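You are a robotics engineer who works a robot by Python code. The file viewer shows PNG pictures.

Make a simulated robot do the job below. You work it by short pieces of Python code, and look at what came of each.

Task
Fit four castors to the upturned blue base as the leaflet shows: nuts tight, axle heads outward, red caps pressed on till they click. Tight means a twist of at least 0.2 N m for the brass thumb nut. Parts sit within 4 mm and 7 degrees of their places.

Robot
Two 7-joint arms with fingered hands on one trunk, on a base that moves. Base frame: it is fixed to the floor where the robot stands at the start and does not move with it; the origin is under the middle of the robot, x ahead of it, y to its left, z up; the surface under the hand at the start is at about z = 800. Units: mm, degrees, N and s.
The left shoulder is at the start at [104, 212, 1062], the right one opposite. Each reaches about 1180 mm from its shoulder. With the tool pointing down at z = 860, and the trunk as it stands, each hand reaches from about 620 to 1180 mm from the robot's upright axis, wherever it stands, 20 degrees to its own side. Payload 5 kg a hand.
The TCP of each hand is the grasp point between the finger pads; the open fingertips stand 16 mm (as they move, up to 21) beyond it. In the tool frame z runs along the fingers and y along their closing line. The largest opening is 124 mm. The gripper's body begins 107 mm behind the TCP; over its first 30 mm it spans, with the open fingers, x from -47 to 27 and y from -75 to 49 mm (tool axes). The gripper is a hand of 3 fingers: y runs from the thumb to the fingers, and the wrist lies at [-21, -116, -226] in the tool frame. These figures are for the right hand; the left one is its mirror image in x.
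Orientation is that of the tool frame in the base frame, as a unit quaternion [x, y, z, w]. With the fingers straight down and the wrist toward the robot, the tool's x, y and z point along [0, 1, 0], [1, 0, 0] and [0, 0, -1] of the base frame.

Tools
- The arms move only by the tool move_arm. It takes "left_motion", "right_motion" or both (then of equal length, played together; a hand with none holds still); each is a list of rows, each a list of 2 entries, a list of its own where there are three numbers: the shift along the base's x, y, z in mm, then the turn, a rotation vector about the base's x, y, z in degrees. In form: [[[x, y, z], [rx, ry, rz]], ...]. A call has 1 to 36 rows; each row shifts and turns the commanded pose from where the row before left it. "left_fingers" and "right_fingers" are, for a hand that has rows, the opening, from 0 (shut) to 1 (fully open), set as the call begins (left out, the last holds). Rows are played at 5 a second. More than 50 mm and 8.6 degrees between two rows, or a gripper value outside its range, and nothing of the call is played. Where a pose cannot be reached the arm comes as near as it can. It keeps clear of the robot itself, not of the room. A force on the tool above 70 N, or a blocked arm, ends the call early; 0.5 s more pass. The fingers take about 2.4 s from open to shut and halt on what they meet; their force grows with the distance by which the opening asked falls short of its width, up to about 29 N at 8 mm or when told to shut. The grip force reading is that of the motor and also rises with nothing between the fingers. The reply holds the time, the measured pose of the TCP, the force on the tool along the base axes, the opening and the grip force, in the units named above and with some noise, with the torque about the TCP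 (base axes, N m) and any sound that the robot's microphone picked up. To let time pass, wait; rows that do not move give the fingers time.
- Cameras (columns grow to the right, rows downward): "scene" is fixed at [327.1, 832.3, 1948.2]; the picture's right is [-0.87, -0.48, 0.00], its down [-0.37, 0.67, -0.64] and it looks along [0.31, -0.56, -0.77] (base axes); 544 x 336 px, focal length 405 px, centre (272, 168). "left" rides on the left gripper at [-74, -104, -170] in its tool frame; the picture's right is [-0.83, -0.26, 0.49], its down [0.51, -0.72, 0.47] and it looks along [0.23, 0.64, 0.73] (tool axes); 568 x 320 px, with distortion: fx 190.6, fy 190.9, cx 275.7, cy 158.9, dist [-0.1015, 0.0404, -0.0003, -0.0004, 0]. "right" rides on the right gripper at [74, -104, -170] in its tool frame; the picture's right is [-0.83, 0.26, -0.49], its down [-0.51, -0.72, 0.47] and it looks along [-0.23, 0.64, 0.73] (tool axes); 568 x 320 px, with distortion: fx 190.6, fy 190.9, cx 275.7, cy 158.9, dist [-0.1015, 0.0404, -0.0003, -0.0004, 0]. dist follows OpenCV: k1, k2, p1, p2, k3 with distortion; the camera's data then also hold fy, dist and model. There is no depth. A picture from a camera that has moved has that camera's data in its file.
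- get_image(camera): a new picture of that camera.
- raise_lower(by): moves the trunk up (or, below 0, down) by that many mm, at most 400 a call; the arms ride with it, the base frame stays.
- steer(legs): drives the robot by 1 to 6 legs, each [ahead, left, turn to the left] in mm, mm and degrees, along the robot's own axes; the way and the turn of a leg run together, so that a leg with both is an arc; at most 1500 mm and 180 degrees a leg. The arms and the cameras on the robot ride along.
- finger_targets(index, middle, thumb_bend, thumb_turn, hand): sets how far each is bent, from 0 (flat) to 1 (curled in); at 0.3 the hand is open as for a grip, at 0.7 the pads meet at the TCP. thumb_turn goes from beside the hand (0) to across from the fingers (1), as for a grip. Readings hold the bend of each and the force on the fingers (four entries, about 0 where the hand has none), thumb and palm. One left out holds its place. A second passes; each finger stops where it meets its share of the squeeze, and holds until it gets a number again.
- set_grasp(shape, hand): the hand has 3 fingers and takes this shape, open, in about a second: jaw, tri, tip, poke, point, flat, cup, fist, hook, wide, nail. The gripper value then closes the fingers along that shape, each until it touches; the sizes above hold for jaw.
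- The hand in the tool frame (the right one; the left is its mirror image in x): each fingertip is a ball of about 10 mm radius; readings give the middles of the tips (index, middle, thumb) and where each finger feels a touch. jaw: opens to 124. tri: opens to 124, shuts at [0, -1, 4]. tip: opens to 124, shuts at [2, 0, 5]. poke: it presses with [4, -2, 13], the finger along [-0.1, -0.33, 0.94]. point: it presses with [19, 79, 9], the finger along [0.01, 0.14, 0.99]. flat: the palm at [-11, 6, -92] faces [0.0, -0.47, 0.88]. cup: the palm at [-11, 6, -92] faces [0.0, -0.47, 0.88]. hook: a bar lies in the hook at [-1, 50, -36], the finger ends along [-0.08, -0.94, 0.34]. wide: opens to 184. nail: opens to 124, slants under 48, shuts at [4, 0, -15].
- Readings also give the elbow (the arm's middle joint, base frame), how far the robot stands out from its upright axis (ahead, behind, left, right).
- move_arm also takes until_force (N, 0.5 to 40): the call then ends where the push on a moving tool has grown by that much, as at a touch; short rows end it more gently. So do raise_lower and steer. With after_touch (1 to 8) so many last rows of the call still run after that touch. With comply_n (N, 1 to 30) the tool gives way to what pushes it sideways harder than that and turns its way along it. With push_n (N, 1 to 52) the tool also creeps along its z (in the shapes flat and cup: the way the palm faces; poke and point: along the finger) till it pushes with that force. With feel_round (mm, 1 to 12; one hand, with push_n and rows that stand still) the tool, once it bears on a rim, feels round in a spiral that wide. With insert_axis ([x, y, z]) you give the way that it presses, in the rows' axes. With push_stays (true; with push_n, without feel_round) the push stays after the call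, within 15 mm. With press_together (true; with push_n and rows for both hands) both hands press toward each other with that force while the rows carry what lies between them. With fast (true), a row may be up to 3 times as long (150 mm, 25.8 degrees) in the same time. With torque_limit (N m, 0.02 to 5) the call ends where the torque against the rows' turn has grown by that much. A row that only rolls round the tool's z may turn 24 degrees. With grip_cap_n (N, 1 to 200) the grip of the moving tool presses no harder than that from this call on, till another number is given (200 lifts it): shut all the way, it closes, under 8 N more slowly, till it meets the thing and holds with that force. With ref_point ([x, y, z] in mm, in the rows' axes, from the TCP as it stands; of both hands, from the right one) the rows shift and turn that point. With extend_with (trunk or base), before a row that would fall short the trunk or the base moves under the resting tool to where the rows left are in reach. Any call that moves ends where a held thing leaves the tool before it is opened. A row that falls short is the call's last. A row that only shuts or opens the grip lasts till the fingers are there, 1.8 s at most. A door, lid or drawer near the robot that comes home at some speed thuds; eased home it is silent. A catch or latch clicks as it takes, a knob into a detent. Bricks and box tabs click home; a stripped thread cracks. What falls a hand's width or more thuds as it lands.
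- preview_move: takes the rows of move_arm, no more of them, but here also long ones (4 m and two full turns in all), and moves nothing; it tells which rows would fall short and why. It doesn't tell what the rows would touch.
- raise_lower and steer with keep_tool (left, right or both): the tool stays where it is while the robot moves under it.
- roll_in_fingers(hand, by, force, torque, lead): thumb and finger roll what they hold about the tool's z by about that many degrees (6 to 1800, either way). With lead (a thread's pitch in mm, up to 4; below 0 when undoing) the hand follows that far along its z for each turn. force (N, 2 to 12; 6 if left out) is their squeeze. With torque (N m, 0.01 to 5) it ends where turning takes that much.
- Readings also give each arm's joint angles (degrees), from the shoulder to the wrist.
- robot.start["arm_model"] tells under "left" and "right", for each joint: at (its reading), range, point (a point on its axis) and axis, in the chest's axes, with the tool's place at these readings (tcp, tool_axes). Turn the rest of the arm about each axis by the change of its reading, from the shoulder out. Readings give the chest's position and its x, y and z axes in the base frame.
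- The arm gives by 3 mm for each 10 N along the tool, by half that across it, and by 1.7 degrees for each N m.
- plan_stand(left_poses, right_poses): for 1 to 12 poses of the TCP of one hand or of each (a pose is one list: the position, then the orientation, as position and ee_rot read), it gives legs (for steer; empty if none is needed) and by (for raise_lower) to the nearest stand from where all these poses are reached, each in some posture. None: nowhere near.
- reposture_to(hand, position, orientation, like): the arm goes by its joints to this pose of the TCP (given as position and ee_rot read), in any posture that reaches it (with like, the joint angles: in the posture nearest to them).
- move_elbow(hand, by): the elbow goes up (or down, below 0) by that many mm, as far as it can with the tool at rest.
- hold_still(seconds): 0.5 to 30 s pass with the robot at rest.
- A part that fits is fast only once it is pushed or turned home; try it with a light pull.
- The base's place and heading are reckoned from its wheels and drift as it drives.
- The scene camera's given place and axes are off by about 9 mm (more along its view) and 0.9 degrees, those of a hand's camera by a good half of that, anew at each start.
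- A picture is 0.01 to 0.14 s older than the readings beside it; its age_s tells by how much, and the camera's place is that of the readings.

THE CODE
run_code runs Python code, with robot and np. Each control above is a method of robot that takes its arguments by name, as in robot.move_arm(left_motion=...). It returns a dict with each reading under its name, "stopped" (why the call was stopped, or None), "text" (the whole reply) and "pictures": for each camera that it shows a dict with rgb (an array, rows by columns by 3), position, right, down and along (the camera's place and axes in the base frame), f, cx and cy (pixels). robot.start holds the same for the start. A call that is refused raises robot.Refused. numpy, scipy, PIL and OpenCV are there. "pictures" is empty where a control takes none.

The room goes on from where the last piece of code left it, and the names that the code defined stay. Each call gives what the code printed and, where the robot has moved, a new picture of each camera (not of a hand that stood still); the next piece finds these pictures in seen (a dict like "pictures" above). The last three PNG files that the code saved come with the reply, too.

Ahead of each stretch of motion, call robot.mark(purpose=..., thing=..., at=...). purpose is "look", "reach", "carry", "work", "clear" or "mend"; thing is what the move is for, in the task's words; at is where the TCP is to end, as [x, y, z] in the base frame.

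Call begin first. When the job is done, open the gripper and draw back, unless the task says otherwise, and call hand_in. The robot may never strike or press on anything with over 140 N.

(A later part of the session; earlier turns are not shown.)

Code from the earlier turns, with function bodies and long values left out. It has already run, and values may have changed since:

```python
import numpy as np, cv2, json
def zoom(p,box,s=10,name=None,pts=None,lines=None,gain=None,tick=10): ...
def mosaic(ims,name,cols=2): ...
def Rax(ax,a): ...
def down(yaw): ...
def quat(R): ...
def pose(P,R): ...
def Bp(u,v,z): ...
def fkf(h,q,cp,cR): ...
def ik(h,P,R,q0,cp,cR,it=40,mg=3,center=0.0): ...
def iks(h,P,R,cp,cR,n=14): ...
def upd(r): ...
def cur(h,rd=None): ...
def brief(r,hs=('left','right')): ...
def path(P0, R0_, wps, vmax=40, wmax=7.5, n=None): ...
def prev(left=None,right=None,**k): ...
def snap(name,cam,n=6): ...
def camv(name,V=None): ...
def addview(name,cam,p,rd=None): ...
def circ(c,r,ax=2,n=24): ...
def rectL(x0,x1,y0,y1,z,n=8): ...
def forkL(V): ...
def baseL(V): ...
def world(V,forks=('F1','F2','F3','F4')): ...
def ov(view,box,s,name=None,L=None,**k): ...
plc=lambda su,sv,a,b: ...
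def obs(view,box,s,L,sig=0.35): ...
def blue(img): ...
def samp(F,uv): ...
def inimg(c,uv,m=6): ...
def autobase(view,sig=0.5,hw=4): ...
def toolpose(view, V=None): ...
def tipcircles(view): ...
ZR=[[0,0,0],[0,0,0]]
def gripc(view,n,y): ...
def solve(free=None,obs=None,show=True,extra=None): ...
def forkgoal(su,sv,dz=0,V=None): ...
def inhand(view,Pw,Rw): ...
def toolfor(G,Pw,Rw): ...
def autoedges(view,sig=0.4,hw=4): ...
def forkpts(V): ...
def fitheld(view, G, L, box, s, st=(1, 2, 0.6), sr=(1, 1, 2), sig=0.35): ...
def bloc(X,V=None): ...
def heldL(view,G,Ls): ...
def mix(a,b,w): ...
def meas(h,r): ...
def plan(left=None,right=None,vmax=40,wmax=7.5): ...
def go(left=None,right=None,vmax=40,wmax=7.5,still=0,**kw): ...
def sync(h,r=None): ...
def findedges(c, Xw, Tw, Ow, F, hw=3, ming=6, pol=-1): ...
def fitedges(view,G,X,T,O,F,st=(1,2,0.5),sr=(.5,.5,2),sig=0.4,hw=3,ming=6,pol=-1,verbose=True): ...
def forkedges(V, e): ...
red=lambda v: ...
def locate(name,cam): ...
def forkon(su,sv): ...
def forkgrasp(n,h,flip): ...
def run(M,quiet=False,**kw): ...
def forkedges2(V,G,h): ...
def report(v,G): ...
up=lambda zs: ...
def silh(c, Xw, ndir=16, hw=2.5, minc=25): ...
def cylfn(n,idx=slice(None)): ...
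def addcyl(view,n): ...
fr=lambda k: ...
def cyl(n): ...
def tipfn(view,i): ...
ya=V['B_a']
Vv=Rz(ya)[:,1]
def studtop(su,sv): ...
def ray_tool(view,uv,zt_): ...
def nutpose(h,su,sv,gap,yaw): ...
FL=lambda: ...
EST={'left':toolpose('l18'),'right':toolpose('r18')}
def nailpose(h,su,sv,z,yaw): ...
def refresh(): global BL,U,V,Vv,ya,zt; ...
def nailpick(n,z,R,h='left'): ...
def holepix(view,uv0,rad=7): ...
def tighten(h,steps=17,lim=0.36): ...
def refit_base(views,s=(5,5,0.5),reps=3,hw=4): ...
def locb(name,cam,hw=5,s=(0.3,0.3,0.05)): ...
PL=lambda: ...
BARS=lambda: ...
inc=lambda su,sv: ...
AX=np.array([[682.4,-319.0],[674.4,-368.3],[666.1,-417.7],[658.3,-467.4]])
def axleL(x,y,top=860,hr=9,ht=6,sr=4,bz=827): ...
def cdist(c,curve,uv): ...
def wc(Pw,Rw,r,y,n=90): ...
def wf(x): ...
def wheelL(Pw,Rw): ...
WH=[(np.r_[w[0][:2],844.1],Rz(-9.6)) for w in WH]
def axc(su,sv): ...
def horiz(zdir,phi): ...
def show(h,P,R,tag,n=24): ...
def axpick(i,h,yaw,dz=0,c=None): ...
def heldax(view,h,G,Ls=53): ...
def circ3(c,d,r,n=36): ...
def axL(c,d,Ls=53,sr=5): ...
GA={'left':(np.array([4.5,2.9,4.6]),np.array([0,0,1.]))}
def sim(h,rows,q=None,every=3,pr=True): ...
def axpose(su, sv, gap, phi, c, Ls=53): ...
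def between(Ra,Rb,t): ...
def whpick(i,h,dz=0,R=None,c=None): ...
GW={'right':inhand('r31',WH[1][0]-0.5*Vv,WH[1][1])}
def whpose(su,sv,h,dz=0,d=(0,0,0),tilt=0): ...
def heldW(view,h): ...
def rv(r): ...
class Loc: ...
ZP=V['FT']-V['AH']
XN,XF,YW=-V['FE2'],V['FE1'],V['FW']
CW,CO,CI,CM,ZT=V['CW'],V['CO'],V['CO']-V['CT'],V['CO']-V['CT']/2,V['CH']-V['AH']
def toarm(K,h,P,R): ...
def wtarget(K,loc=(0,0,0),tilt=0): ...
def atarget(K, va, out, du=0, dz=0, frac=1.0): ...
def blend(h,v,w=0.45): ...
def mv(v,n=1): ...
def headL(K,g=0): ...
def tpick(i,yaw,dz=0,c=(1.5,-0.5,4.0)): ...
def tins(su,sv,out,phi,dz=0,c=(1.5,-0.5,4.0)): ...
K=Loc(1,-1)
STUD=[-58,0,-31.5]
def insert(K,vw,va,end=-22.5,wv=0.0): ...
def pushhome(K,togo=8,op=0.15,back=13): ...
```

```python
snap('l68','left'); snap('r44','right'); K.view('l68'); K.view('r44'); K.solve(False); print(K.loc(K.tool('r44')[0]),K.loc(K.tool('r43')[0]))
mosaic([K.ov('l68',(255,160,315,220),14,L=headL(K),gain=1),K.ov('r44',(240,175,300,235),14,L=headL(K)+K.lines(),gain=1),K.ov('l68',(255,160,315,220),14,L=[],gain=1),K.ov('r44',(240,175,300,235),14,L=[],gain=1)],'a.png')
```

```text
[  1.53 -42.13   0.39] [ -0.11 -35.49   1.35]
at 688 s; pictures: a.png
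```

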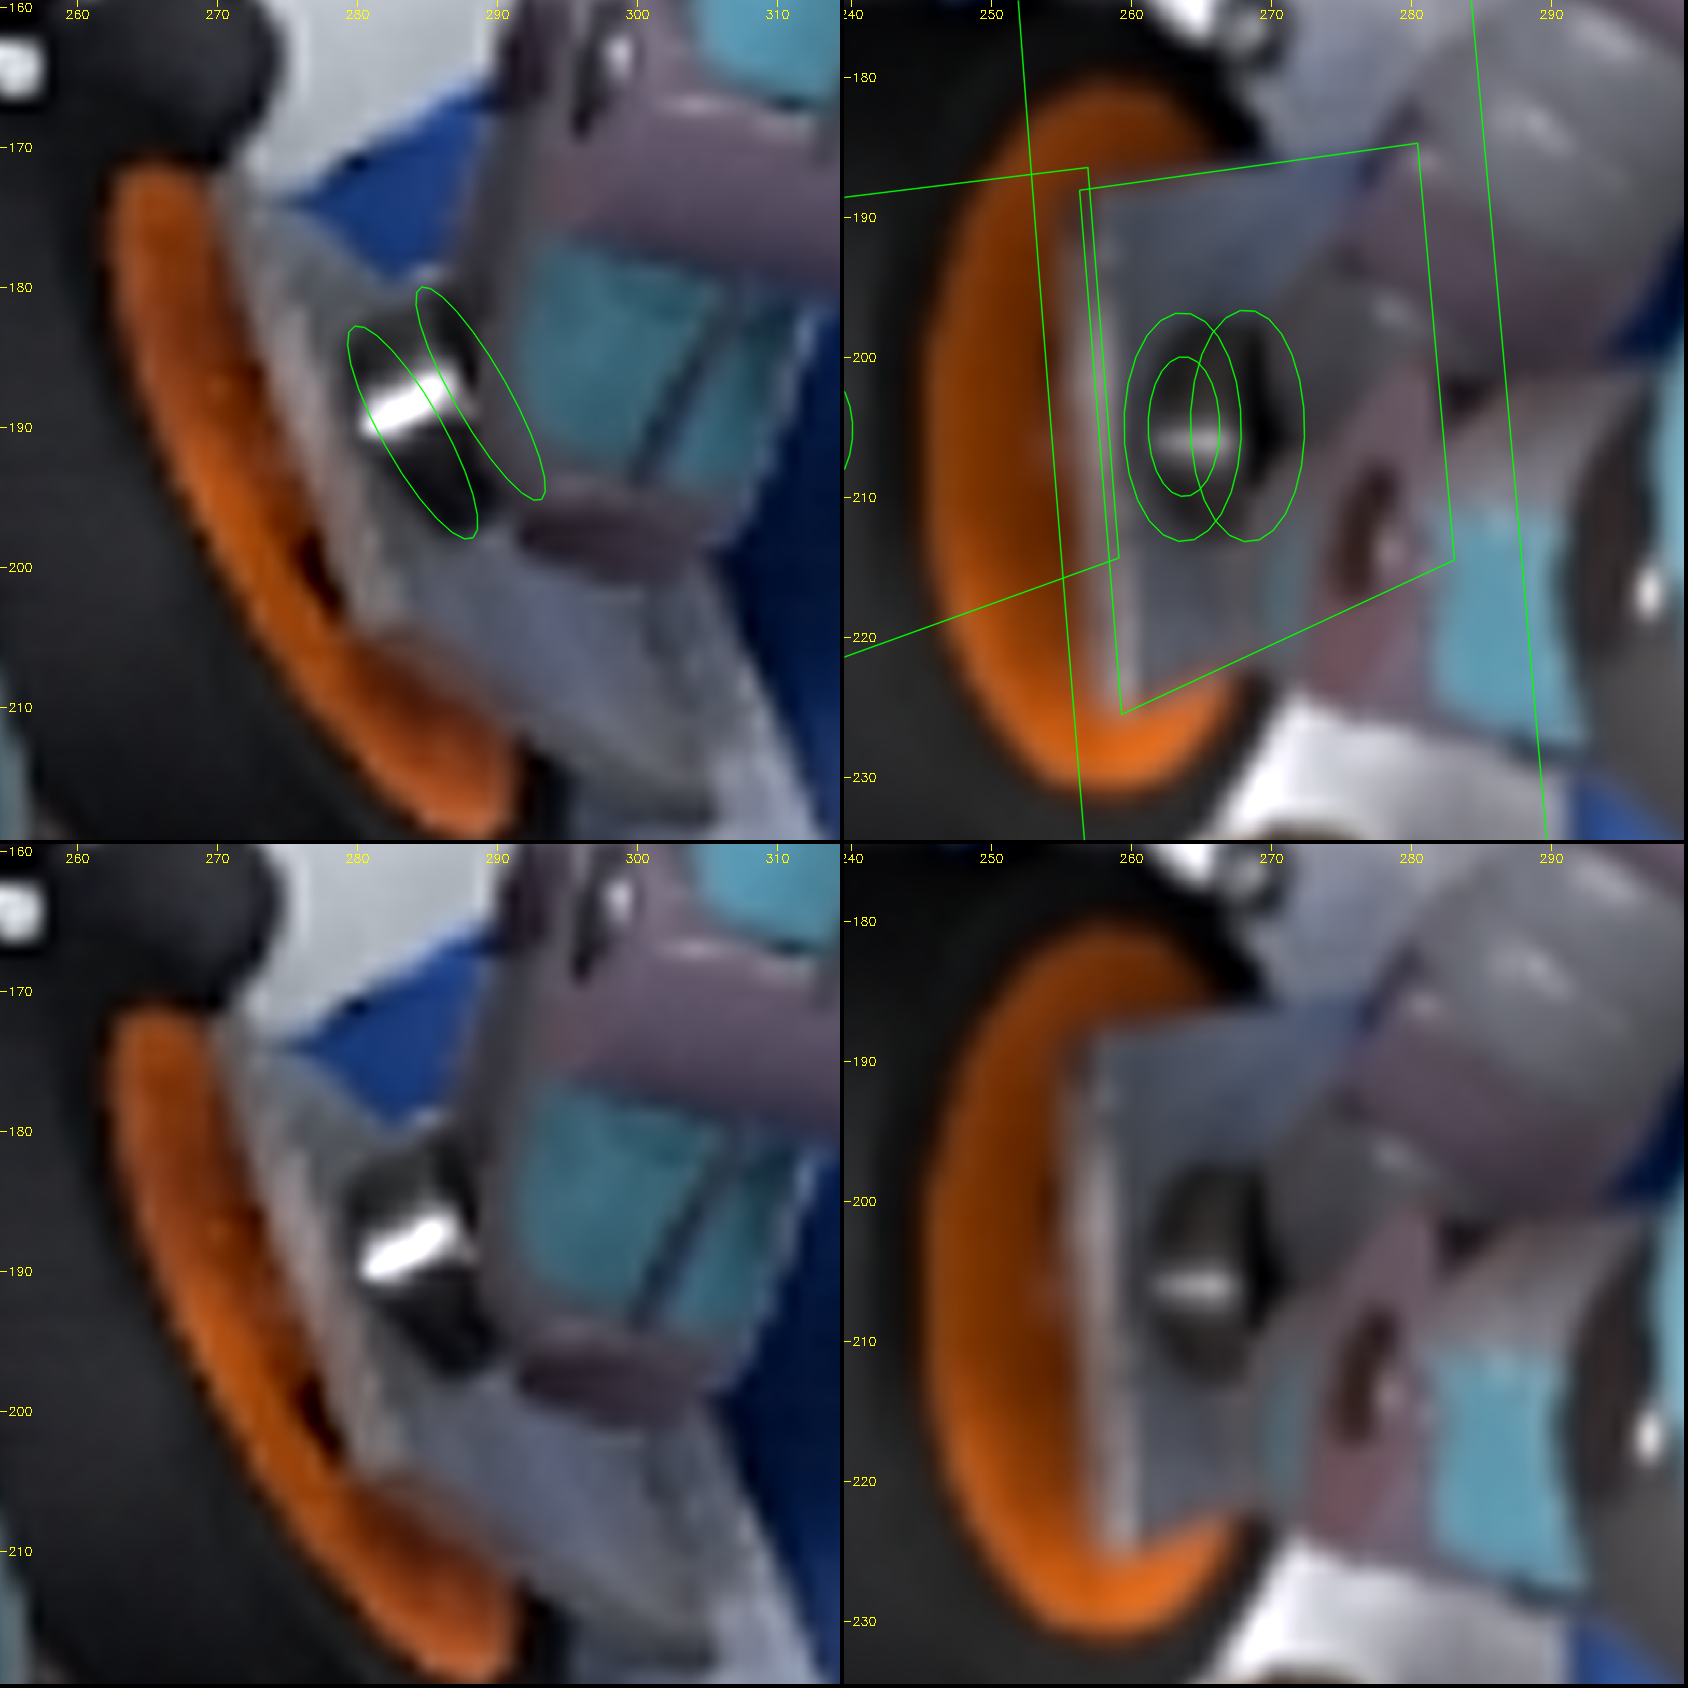

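```python
def pushhome(K,togo=8,op=0.15,back=13):
    h=K.hA; o=K.sv*Vv; k=h+'_motion'
    run({k:[ZR]*2+mv(4*o)+mv((back-7)*o)+mv(3*o)},quiet=True,**{h+'_fingers':op})
    P1=EST[h][0].copy()
    r=run({k:[ZR]*2+mv(-(togo+6)*o,7)},until_force=4,grip_cap_n=10,**{h+'_fingers':0})
    print('pushed',(P1-EST[h][0])@o, r.get(h+'_touch')); return r
P0,R0l=EST['left']; P1,R1=EST['right']; Pw,Rw=whpick(3,'right',75); Pg,Rg=axpick(1,'left',ya-60,c=(4.4,2.2,4.4))
Pm,Rm=np.array([797,-478,960.]),between(R1,Rw,0.4)
robot.mark(purpose='clear',thing='wheel',at=(P0+[0,0,62]).tolist())
rowsL=[ZR]*2+path(P0,R0l,[(P0+[-3,0,62],R0l)],n=5)
rowsR=path(P1,R1,[(P1-25*Vv+[0,0,12],R1),(P1-100*Vv+[-5,0,55],between(R1,Rm,0.35))],n=7)
r=run({'left_motion':rowsL,'right_motion':rowsR},left_fingers=0.73,grip_cap_n=200,quiet=True)
P0,R0l=EST['left']
rowsL=path(P0,R0l,[(P0+[-45,-25,15],between(R0l,Rg,0.25)),(Pg+[22,18,68],between(R0l,Rg,0.88)),(Pg+[0,0,30],Rg)],vmax=32)+up([-9,-9,-7,-5])+[ZR]
rowsR=path(*EST['right'],[(Pm,Rm)],vmax=30); rowsR+=[ZR]*(len(rowsL)-len(rowsR))
sim('left',rowsL); sim('right',rowsR,every=20); print(robot.preview_move(left_motion=rowsL,right_motion=rowsR)['text'])
robot.mark(purpose='reach',thing='axle',at=Pg.tolist())
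r=run({'left_motion':rowsL,'right_motion':rowsR},left_fingers=0.21)
snap('l69','left')
ov('l69',(235,150,325,240),8,'a.png',L=sum([axleL(*a,sr=4.5) for a in AX[1:3]],[])+tipcircles('l69'),gain=1)
P,R=toolpose('l69'); print(R.T@(np.r_[AX[1],857]-P))
```

```text
0 [ 843. -234.  950.] q [136.   6. -86.  91.  63. -82.  73.] e 0.3 elb [ 668.  254. 1133.] wr [ 736. -182. 1175.] tip [ 844. -235.  892.]
3 [ 784. -271.  959.] q [135.   5. -84.  95.  67. -76.  60.] e 1.0 elb [ 668.  251. 1130.] wr [ 699. -187. 1184.] tip [ 784. -272.  901.]
6 [ 718. -327.  943.] q [133.   2. -83.  96.  71. -69.  45.] e 0.0 elb [ 670.  219. 1112.] wr [ 666. -221. 1168.] tip [ 718. -327.  885.]
9 [ 674. -364.  902.] q [129.  -2. -84.  95.  73. -64.  32.] e 0.5 elb [ 670.  192. 1080.] wr [ 651. -248. 1128.] tip [ 674. -364.  844.]
12 [ 670. -368.  873.] q [127.  -2. -85.  95.  72. -62.  31.] e 0.1 elb [ 671.  189. 1063.] wr [ 650. -252. 1099.] tip [ 670. -368.  815.]
15 [ 670. -368.  861.] q [126.  -2. -86.  96.  71. -61.  31.] e 0.0 elb [ 671.  190. 1056.] wr [ 650. -252. 1087.] tip [ 670. -368.  803.]
0 [ 824. -379.  939.] q [118.  77. -71.  95. 111. -72.  58.] e 0.2 elb [ 339. -640. 1049.] wr [ 764. -540. 1126.] tip [ 813. -334.  903.]
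15 [ 797. -478.  960.] q [121.  81. -69.  93. 103. -78.  45.] e 0.1 elb [ 302. -650. 1063.] wr [ 728. -597. 1174.] tip [ 786. -444.  914.]
every row is in reach
left fingertips at the last pose, as now bent (base frame): [[679.0, -423.0, 857.0], [702.0, -414.0, 857.0], [650.0, -315.0, 858.0]]
right fingertips at the last pose, as now bent (base frame): [[801.0, -471.0, 957.0], [797.0, -518.0, 1000.0], [785.0, -472.0, 961.0]]
left aim [ 669.51 -367.72  861.4 ] off [-1.11  0.02  1.1 ] cam off [-1.19 -0.45  1.08] ang [-0.09  0.24 -0.05]
right aim [ 797. -478.  960.] off [ 0.3  0.  -0.5] cam off [-0.32 -0.96  0.59] ang [ 0.18 -0.14 -0.11]
t 693.2 stopped: None
  left P [668.4, -367.7, 862.5] F [-0.2, 0.2, -0.1] M [0.0, 0.01, 0.03] w 25.7 grip 0.0 ff [0.0, 0.0, 0.0, 0.0, 0.0, 0.0] 
     q [128.8, -1.8, -88.7, 95.3, 73.4, -58.4, 32.0] elb [669.5, 191.9, 1078.7] tips [[-8.8, 22.6, 5.0], [14.6, 22.3, 5.0], [0.2, -23.9, 4.6]]
  right P [797.3, -478.0, 959.5] F [0.1, -0.3, -1.2] M [-0.02, -0.01, 0.02] w 0.0 grip 29.1 ff [0.0, 0.0, 0.1, 0.0, 0.0, 0.0] 
     q [123.2, 81.5, -72.1, 93.2, 103.9, -77.3, 44.2] elb [300.3, -650.8, 1069.5] tips [[4.1, 4.1, 5.1], [-13.3, -4.7, -55.3], [-0.9, -11.1, 5.0]]
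  >> left joints allow a turn about the tool's z of: [110.0, -100.0]
  >> right joints allow a turn about the tool's z of: [110.0, -120.0]
[5.6  2.27 5.58]
at 694 s; pictures: scene, right, left, a.png
```

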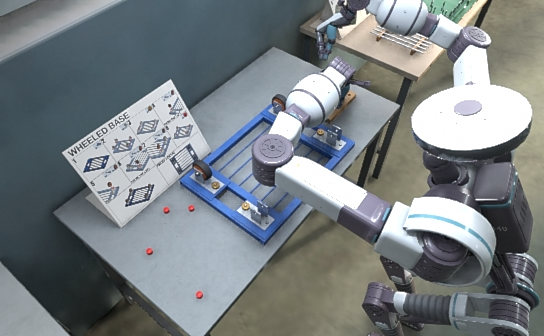

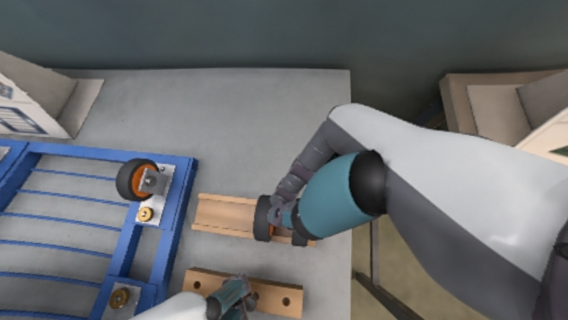

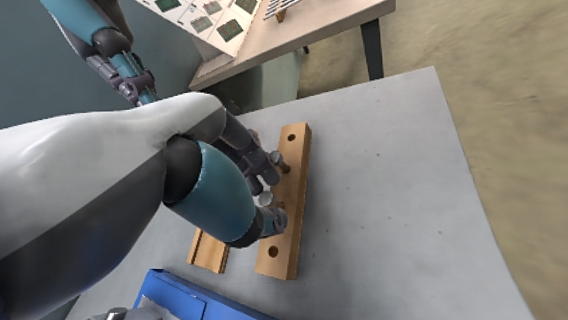

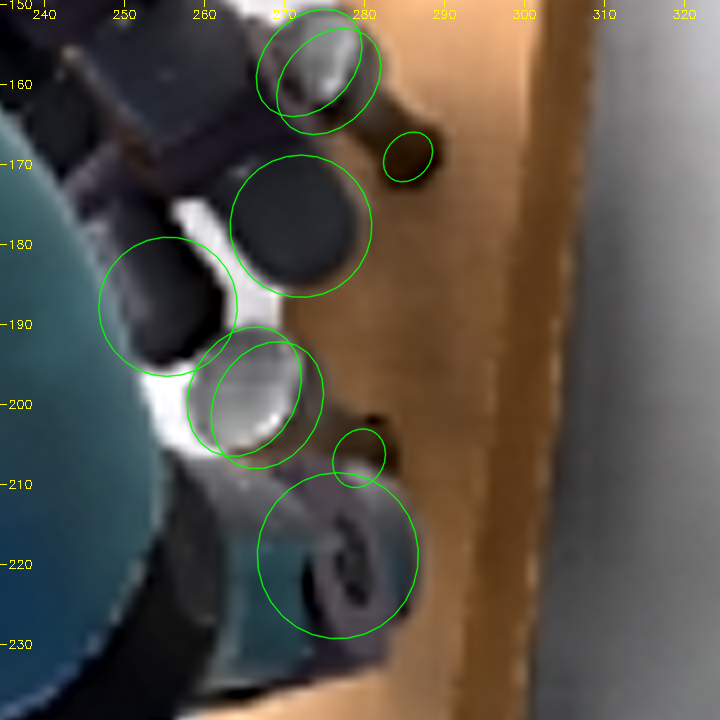

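```python
d=EST['left'][1]@np.array([1.2,0,1.0])
r=run({'left_motion':mv(d)+[ZR]*4},left_fingers=0,grip_cap_n=14); print(r.get('left_touch'))
```

```text
left aim [ 670.35 -367.43  860.67] off [-1.55 -0.27 -0.17] cam off [-1.25 -1.63 -0.99] ang [-0.08  0.25 -0.06]
t 697.3 stopped: None
  left P [668.8, -367.7, 860.5] F [0.4, -0.2, -0.2] M [0.0, -0.01, 0.0] w 9.3 grip 10.3 ff [7.4, 6.4, 0.1, 0.0, 10.5, 0.0] 
     q [128.7, -1.7, -88.7, 95.3, 73.3, -58.3, 31.9] elb [671.6, 192.9, 1077.6] tips [[-6.7, 10.3, 4.6], [15.7, 13.2, 4.5], [0.5, -14.6, 2.7]]
  >> left joints allow a turn about the tool's z of: [110.0, -100.0]
[[-3.3, 6.0, 3.4], [11.4, 7.4, 5.4], [1.5, -7.1, 3.1]]
at 697 s; pictures: scene, left
```

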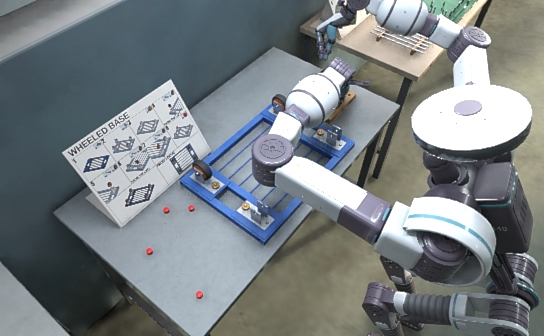

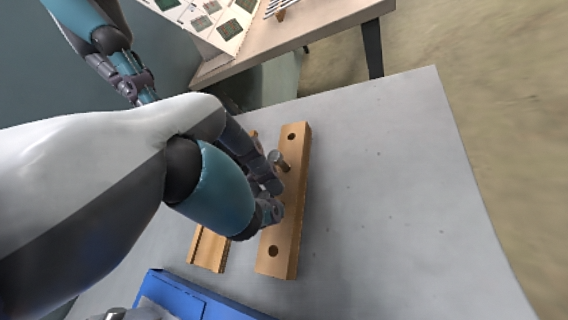

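```python
GA['left']=(np.array([4.8,1.0,4.2]),np.array([0,0,1.]))
Pe,Re=axpose(-1,1,18,60,GA['left'][0]); P0,R0l=EST['left']
WL=[(P0+[0,0,14],R0l),(P0+[0,0,45],R0l),(P0+[2,45,105],between(R0l,Re,0.04)),(np.array([690,-20,995.]),between(R0l,Re,0.42)),(Pe+[-8,-35,85],between(R0l,Re,0.85)),(Pe+[0,5,25],between(R0l,Re,0.98)),(Pe,Re)]
rowsL=up([3,7,10,13,16])+path(P0+[0,0,49],R0l,WL[2:],vmax=42)
o=sim('left',rowsL,every=2)
rowsR=path(*EST['right'],[whpick(3,'right',60)])
rowsR=[ZR]*(len(rowsL)-len(rowsR))+rowsR; sim('right',rowsR,every=30)
print(len(rowsL),robot.preview_move(left_motion=rowsL,right_motion=rowsR)['text'])
```

```text
0 [ 670. -368.  863.] q [129.  -2. -89.  95.  73. -59.  32.] e 0.0 elb [ 669.  191. 1079.] wr [ 651. -251. 1089.] tip [ 670. -368.  805.]
2 [ 670. -368.  880.] q [130.  -2. -88.  95.  75. -59.  31.] e 0.1 elb [ 669.  191. 1088.] wr [ 651. -251. 1106.] tip [ 670. -368.  822.]
4 [ 670. -368.  909.] q [132.  -2. -86.  95.  77. -61.  31.] e 0.3 elb [ 668.  190. 1104.] wr [ 651. -251. 1135.] tip [ 670. -368.  851.]
6 [ 671. -335.  958.] q [134.   2. -82.  97.  82. -63.  32.] e 0.0 elb [ 668.  224. 1123.] wr [ 659. -215. 1182.] tip [ 668. -336.  900.]
8 [ 675. -269.  977.] q [132.  11. -79. 103.  86. -64.  40.] e 0.0 elb [ 667.  298. 1110.] wr [ 679. -137. 1195.] tip [ 664. -274.  921.]
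10 [ 680. -187.  987.] q [129.  22. -76. 109.  91. -65.  47.] e 0.0 elb [ 649.  387. 1088.] wr [ 699.  -40. 1194.] tip [ 661. -198.  934.]
12 [686. -99. 993.] q [126.  33. -73. 114.  98. -64.  51.] e 0.0 elb [ 610.  477. 1064.] wr [ 715.   64. 1186.] tip [ 660. -117.  945.]
14 [690. -15. 995.] q [122.  45. -70. 116. 105. -64.  55.] e 0.0 elb [ 556.  554. 1044.] wr [ 724.  165. 1172.] tip [659. -41. 953.]
16 [693.  70. 993.] q [118.  56. -67. 117. 113. -63.  57.] e 0.0 elb [ 486.  619. 1030.] wr [ 725.  267. 1152.] tip [660.  37. 959.]
18 [695. 159. 988.] q [114.  67. -66. 116. 122. -64.  57.] e 0.0 elb [ 409.  668. 1027.] wr [ 720.  369. 1128.] tip [663. 117. 962.]
20 [697. 238. 980.] q [110.  75. -66. 114. 130. -64.  58.] e 0.0 elb [ 342.  696. 1033.] wr [ 710.  460. 1102.] tip [669. 190. 962.]
22 [700. 296. 968.] q [107.  81. -67. 111. 137. -64.  61.] e 0.7 elb [ 293.  710. 1042.] wr [ 695.  527. 1075.] tip [678. 243. 958.]
24 [708. 334. 924.] q [103.  85. -70. 109. 141. -61.  65.] e 0.0 elb [ 265.  715. 1044.] wr [ 683.  569. 1018.] tip [693. 278. 922.]
26 [708. 332. 882.] q [100.  85. -72. 110. 142. -56.  66.] e 0.3 elb [ 261.  716. 1040.] wr [673. 567. 972.] tip [698. 275. 882.]
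0 [ 797. -478.  960.] q [123.  81. -72.  93. 104. -78.  44.] e 0.0 elb [ 301. -650. 1067.] wr [ 727. -597. 1174.] tip [ 786. -444.  915.]
26 [ 778. -496.  908.] q [122.  87. -75. 113.  71. -69.  38.] e 0.3 elb [ 253. -658. 1067.] wr [ 661. -497. 1134.] tip [ 778. -496.  850.]
27 every row is in reach
left fingertips at the last pose, as now bent (base frame): [[720.0, 326.0, 880.0], [700.0, 328.0, 862.0], [701.0, 330.0, 895.0]]
right fingertips at the last pose, as now bent (base frame): [[783.0, -491.0, 903.0], [772.0, -506.0, 964.0], [767.0, -493.0, 904.0]]
at 699 s; pictures: scene, left
```

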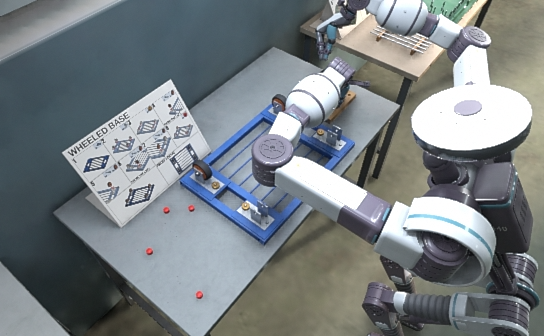

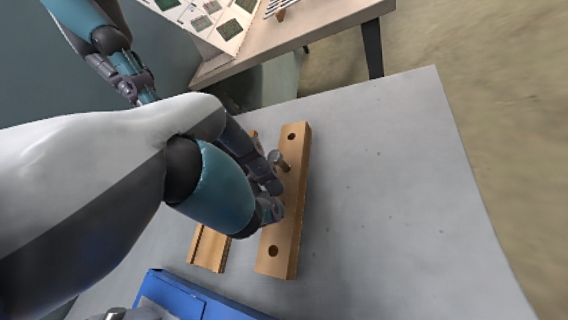

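```python
rowsR=path(*EST['right'],[whpick(3,'right',66)]); rowsR=[ZR]*(len(rowsL)-len(rowsR))+rowsR
robot.mark(purpose='carry',thing='axle',at=Pe.tolist())
r=run({'left_motion':rowsL,'right_motion':rowsR},left_fingers=0,right_fingers=0.7,grip_cap_n=18)
robot.mark(purpose='reach',thing='wheel',at=whpick(3,'right')[0].tolist())
r=upd(robot.set_grasp(shape='jaw',hand='right')); print(r.get('left_touch'))
snap('l70','left'); snap('r45','right')
K=Loc(-1,1); K.setA(GA['left'][0])
mosaic([K.ov('l70',(240,160,340,260),8,va='l70',gain=1),ov('r45',(200,150,333,283),6,L=sum([wheelL(*WH[i]) for i in (2,3)],[]))],'a.png')
```

```text
left aim [708.36 331.69 882.46] off [0.74 1.71 0.84] cam off [ 0.36  1.31 -0.51] ang [ 0.01 -0.04 -0.07]
right aim [ 778.43 -495.68  914.1 ] off [ 2.67  0.38 -0.7 ] cam off [1.66 0.44 0.56] ang [ 0.14 -0.05 -0.15]
t 705.5 stopped: None
  left P [709.1, 333.4, 883.3] F [-0.3, 0.4, -0.8] M [0.01, -0.02, -0.01] w 6.0 grip 17.8 ff [11.0, 15.8, 0.0, 0.1, 15.7, 0.0] 
     q [99.3, 85.5, -71.3, 110.0, 142.1, -56.2, 66.3] elb [261.7, 716.1, 1036.0] tips [[-8.8, 6.8, 3.7], [15.7, 13.2, 4.5], [0.5, -14.6, 2.7]]
  right P [781.1, -495.3, 913.4] F [-0.2, 0.2, -1.1] M [0.02, 0.0, 0.0] w 86.4 grip 0.1 ff [0.0, 0.1, 0.0, 0.1, 0.1, 0.0] 
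     q [120.6, 86.8, -73.0, 112.9, 71.5, -69.5, 38.3] elb [254.5, -656.9, 1065.2] tips [[0.4, 53.0, 5.1], [-13.3, -4.7, -55.3], [-0.3, -55.3, 4.2]]
  >> left joints allow a turn about the tool's z of: [30.0, -110.0]
  >> right joints allow a turn about the tool's z of: [140.0, -200.0]
[[-2.3, 5.9, 3.7], [11.5, 8.4, 5.5], [3.0, -5.7, 3.3]]
at 706 s; pictures: scene, right, left, a.png
```

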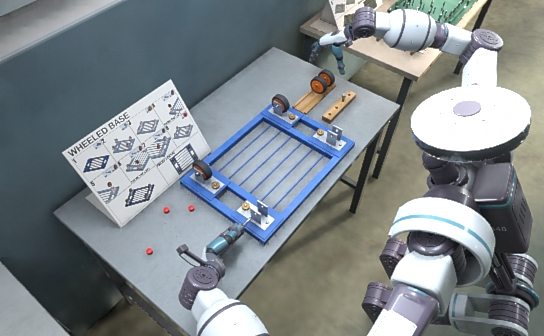

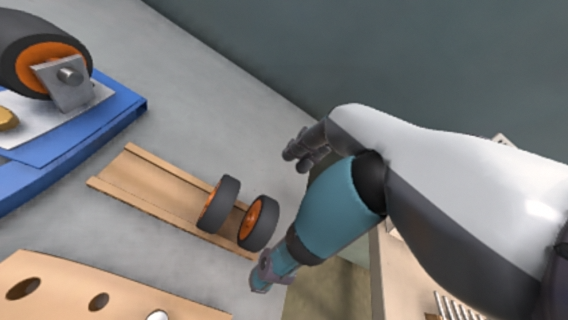

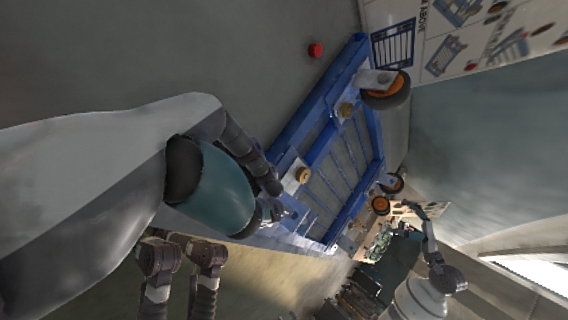

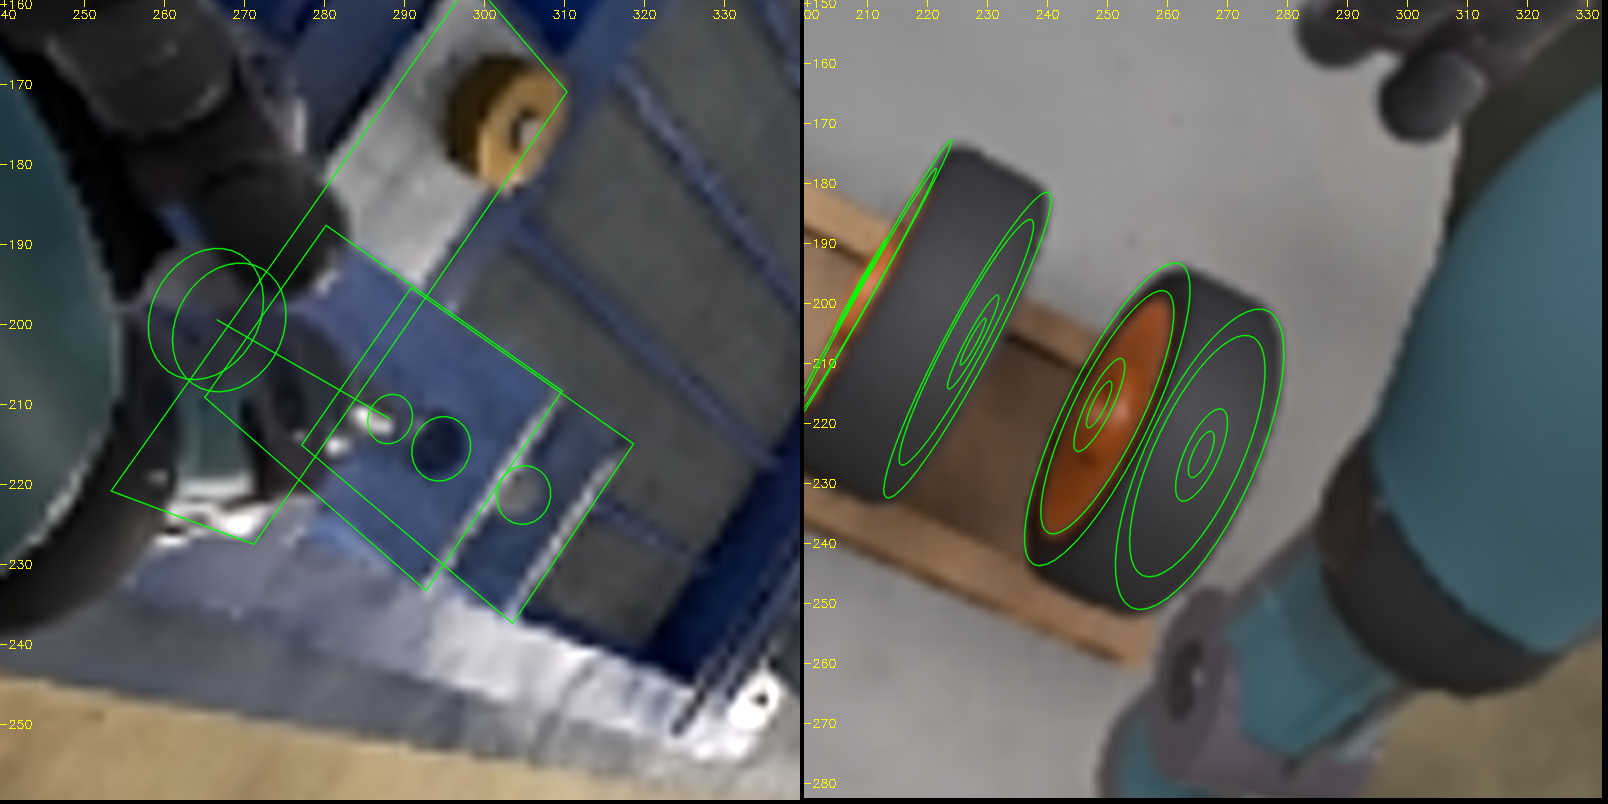

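```python
def takewheel(i,h,v0,v1,v2,corr=(0,0,0)):
    sx=3.2 if h=='left' else -3.6; Pw=WH[i][0]+corr
    blend(h,v0,0.4); Pg,Rg=whpick(i,h,c=(sx,0,4.0)); Pg=Pg+corr
    r=go(**{h:[(Pg,Rg)],h+'_fingers':0.70},vmax=16,still=1,quiet=True)
    snap(v1,h,3); P,R=toolpose(v1); c=R.T@(Pw-P); print(c)
    e=R@np.array([c[0]-sx,0,0])*0.7 if abs(c[0]-sx)>1 else np.zeros(3)
    r=run({h+'_motion':mv(e)+[ZR]*5},grip_cap_n=14,**{h+'_fingers':0}); print(r.get('left_touch'),r.get('right_touch'))
    snap(v2,h,4); GW[h]=inhand(v2,Pw,WH[i][1]); print(GW[h][0])
    box=(215,140,335,270); ov(v2,box,6,'a.png',L=wheelL(Pw,WH[i][1])); return r
r=takewheel(3,'right','r45','r46','r47',corr=np.array([-0.5,-0.5,0]))
```

```text
[-4.87  1.29  3.25]
right aim [ 777.53 -496.59  847.91] off [-0.53  2.49 -0.51] cam off [-1.14  1.06  0.9 ] ang [ 0.08 -0.03 -0.06]
t 710.4 stopped: None
  right P [777.0, -494.1, 847.4] F [-0.2, 0.1, 1.4] M [-0.03, 0.02, -0.02] w 68.8 grip 13.6 ff [7.8, 4.7, 0.0, 0.0, 12.5, 0.0] 
     q [114.6, 88.1, -75.5, 114.2, 67.0, -62.2, 41.3] elb [246.7, -660.0, 1059.5] tips [[7.2, 42.5, 5.3], [-16.1, 42.6, 4.4], [0.9, -46.7, 4.0]]
  >> right joints allow a turn about the tool's z of: [130.0, -200.0]
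[[-2.9, 4.7, 4.4], [12.1, 8.4, 4.6], [2.2, -6.1, 3.2]] [[7.7, 35.9, 5.3], [-14.2, 35.4, 6.1], [0.0, -38.7, 2.9]]
[-3.89  1.62  4.71]
at 710 s; pictures: scene, right, a.png
```

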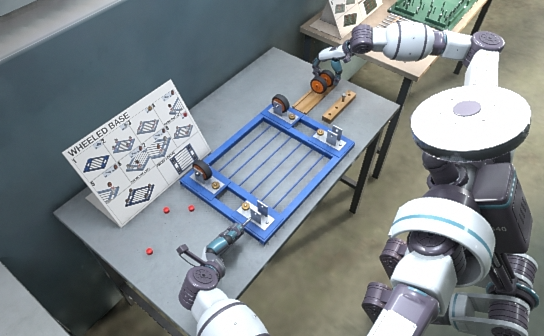

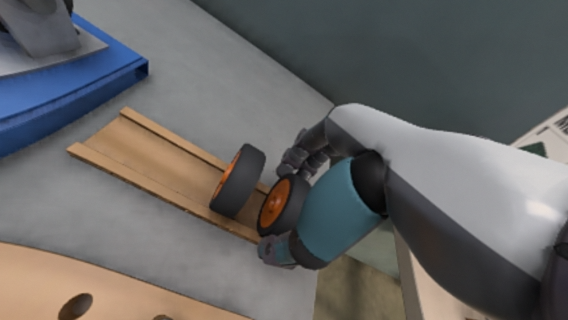

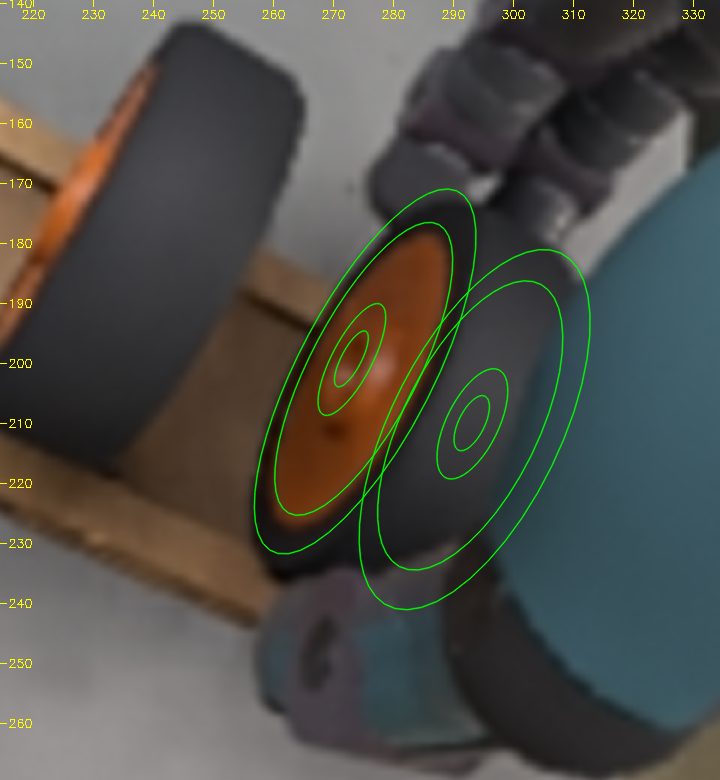

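```python
GW['right']=(np.array([-3.6,-1.0,4.0]),GW['right'][1])
P0,R0r=EST['right']
def wpath(tilt):
    Pe,Re=whpose(-1,1,'right',60,tilt=tilt)
    return [(P0+[0,0,45],R0r),(P0+[-3,35,108],between(R0r,Re,0.05)),(np.array([735,-150,975.]),between(R0r,Re,0.55)),(Pe+[3,-30,14],Re),(Pe,Re)]
for t in (0,15,30,-15):
    rows=path(P0,R0r,wpath(t),vmax=42); o=sim('right',rows,pr=False); print(t,[np.round(x[2]).tolist() for x in o[-9::4]],np.round(o[-1][3][3]),np.round(o[-1][3][5]))
    print(robot.preview_move(right_motion=rows)['text'][:300])
```

```text
0 [[130.0, 41.0, -72.0, 130.0, 66.0, -107.0, 91.0], [133.0, 20.0, -77.0, 122.0, 65.0, -112.0, 104.0], [133.0, 5.0, -81.0, 111.0, 64.0, -112.0, 109.0]] [ 670. -186. 1114.] [ 571.  242. 1168.]
every row is in reach
right fingertips at the last pose, as now bent (base frame): [[733.0, 244.0, 938.0], [729.0, 221.0, 938.0], [643.0, 252.0, 939.0]]
15 [[130.0, 41.0, -71.0, 124.0, 75.0, -106.0, 88.0], [131.0, 21.0, -74.0, 115.0, 76.0, -109.0, 100.0], [131.0, 6.0, -77.0, 105.0, 75.0, -108.0, 104.0]] [ 671. -200. 1097.] [ 634.  231. 1190.]
every row is in reach
right fingertips at the last pose, as now bent (base frame): [[732.0, 245.0, 927.0], [727.0, 221.0, 927.0], [645.0, 252.0, 951.0]]
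30 [[130.0, 40.0, -71.0, 118.0, 84.0, -106.0, 85.0], [130.0, 21.0, -74.0, 108.0, 87.0, -107.0, 96.0], [129.0, 8.0, -76.0, 98.0, 87.0, -105.0, 100.0]] [ 672. -209. 1087.] [ 700.  219. 1195.]
every row is in reach
right fingertips at the last pose, as now bent (base frame): [[727.0, 246.0, 916.0], [723.0, 222.0, 916.0], [649.0, 251.0, 962.0]]
-15 [[129.0, 41.0, -73.0, 135.0, 55.0, -110.0, 93.0], [139.0, 18.0, -86.0, 127.0, 57.0, -112.0, 110.0], [140.0, 2.0, -91.0, 117.0, 57.0, -112.0, 117.0]] [ 661. -165. 1168.] [ 517.  252. 1131.]
every row is in reach
right fingertips at the last pose, as now bent (base frame): [[732.0, 245.0, 949.0], [728.0, 221.0, 949.0], [645.0, 252.0, 927.0]]
at 710 s; pictures: scene
```

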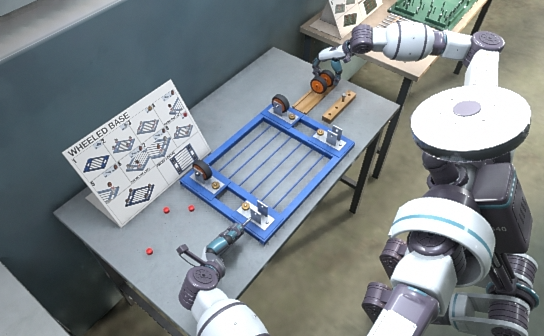

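```python
rows=path(P0,R0r,wpath(12),vmax=42)
robot.mark(purpose='carry',thing='wheel',at=whpose(-1,1,'right',tilt=12)[0].tolist())
r=run({'right_motion':rows+[ZR]}); print(r.get('right_touch'),r.get('left_touch'),r['left_fingertips'])
snap('r48','right'); snap('l71','left')
K=Loc(-1,1); K.setW(GW['right']); K.setA([5.5,1.3,4.0])
mosaic([K.ov('r48',(185,150,305,280),7,vw='r48',va='l71',gain=1),K.ov('l71',(255,155,385,285),7,vw='r48',va='l71',gain=1)],'a.png')
zoom(camv('r48'),(185,150,305,280),9,'b.png',gain=1); zoom(camv('l71'),(255,155,385,285),9,'c.png',gain=1)
```

```text
right aim [690.52 242.94 942.91] off [-1.12  1.86 -2.81] cam off [ 1.09  1.47 -1.39] ang [-0.13  0.21  0.27]
t 715.2 stopped: None
  right P [689.4, 244.8, 940.1] F [0.3, 0.4, -1.4] M [-0.02, -0.01, 0.01] w 67.8 grip 13.9 ff [7.2, 5.3, 0.0, 0.0, 12.4, 0.0] 
     q [139.7, 7.2, -86.7, 106.3, 79.5, -99.1, 107.5] elb [662.4, -207.5, 1166.8] tips [[7.2, 42.5, 5.3], [-15.3, 42.5, 4.5], [0.9, -46.7, 4.0]]
  >> right joints allow a turn about the tool's z of: [110.0, -250.0]
[[7.7, 35.6, 5.6], [-12.7, 35.6, 6.0], [0.1, -39.0, 2.2]] [[-2.2, 5.1, 3.4], [11.2, 9.0, 5.2], [2.6, -6.0, 2.6]] [[-7.8, 7.3, 4.2], [15.7, 13.2, 4.5], [0.6, -13.0, 2.5]]
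at 715 s; pictures: scene, right, a.png, b.png, c.png
```

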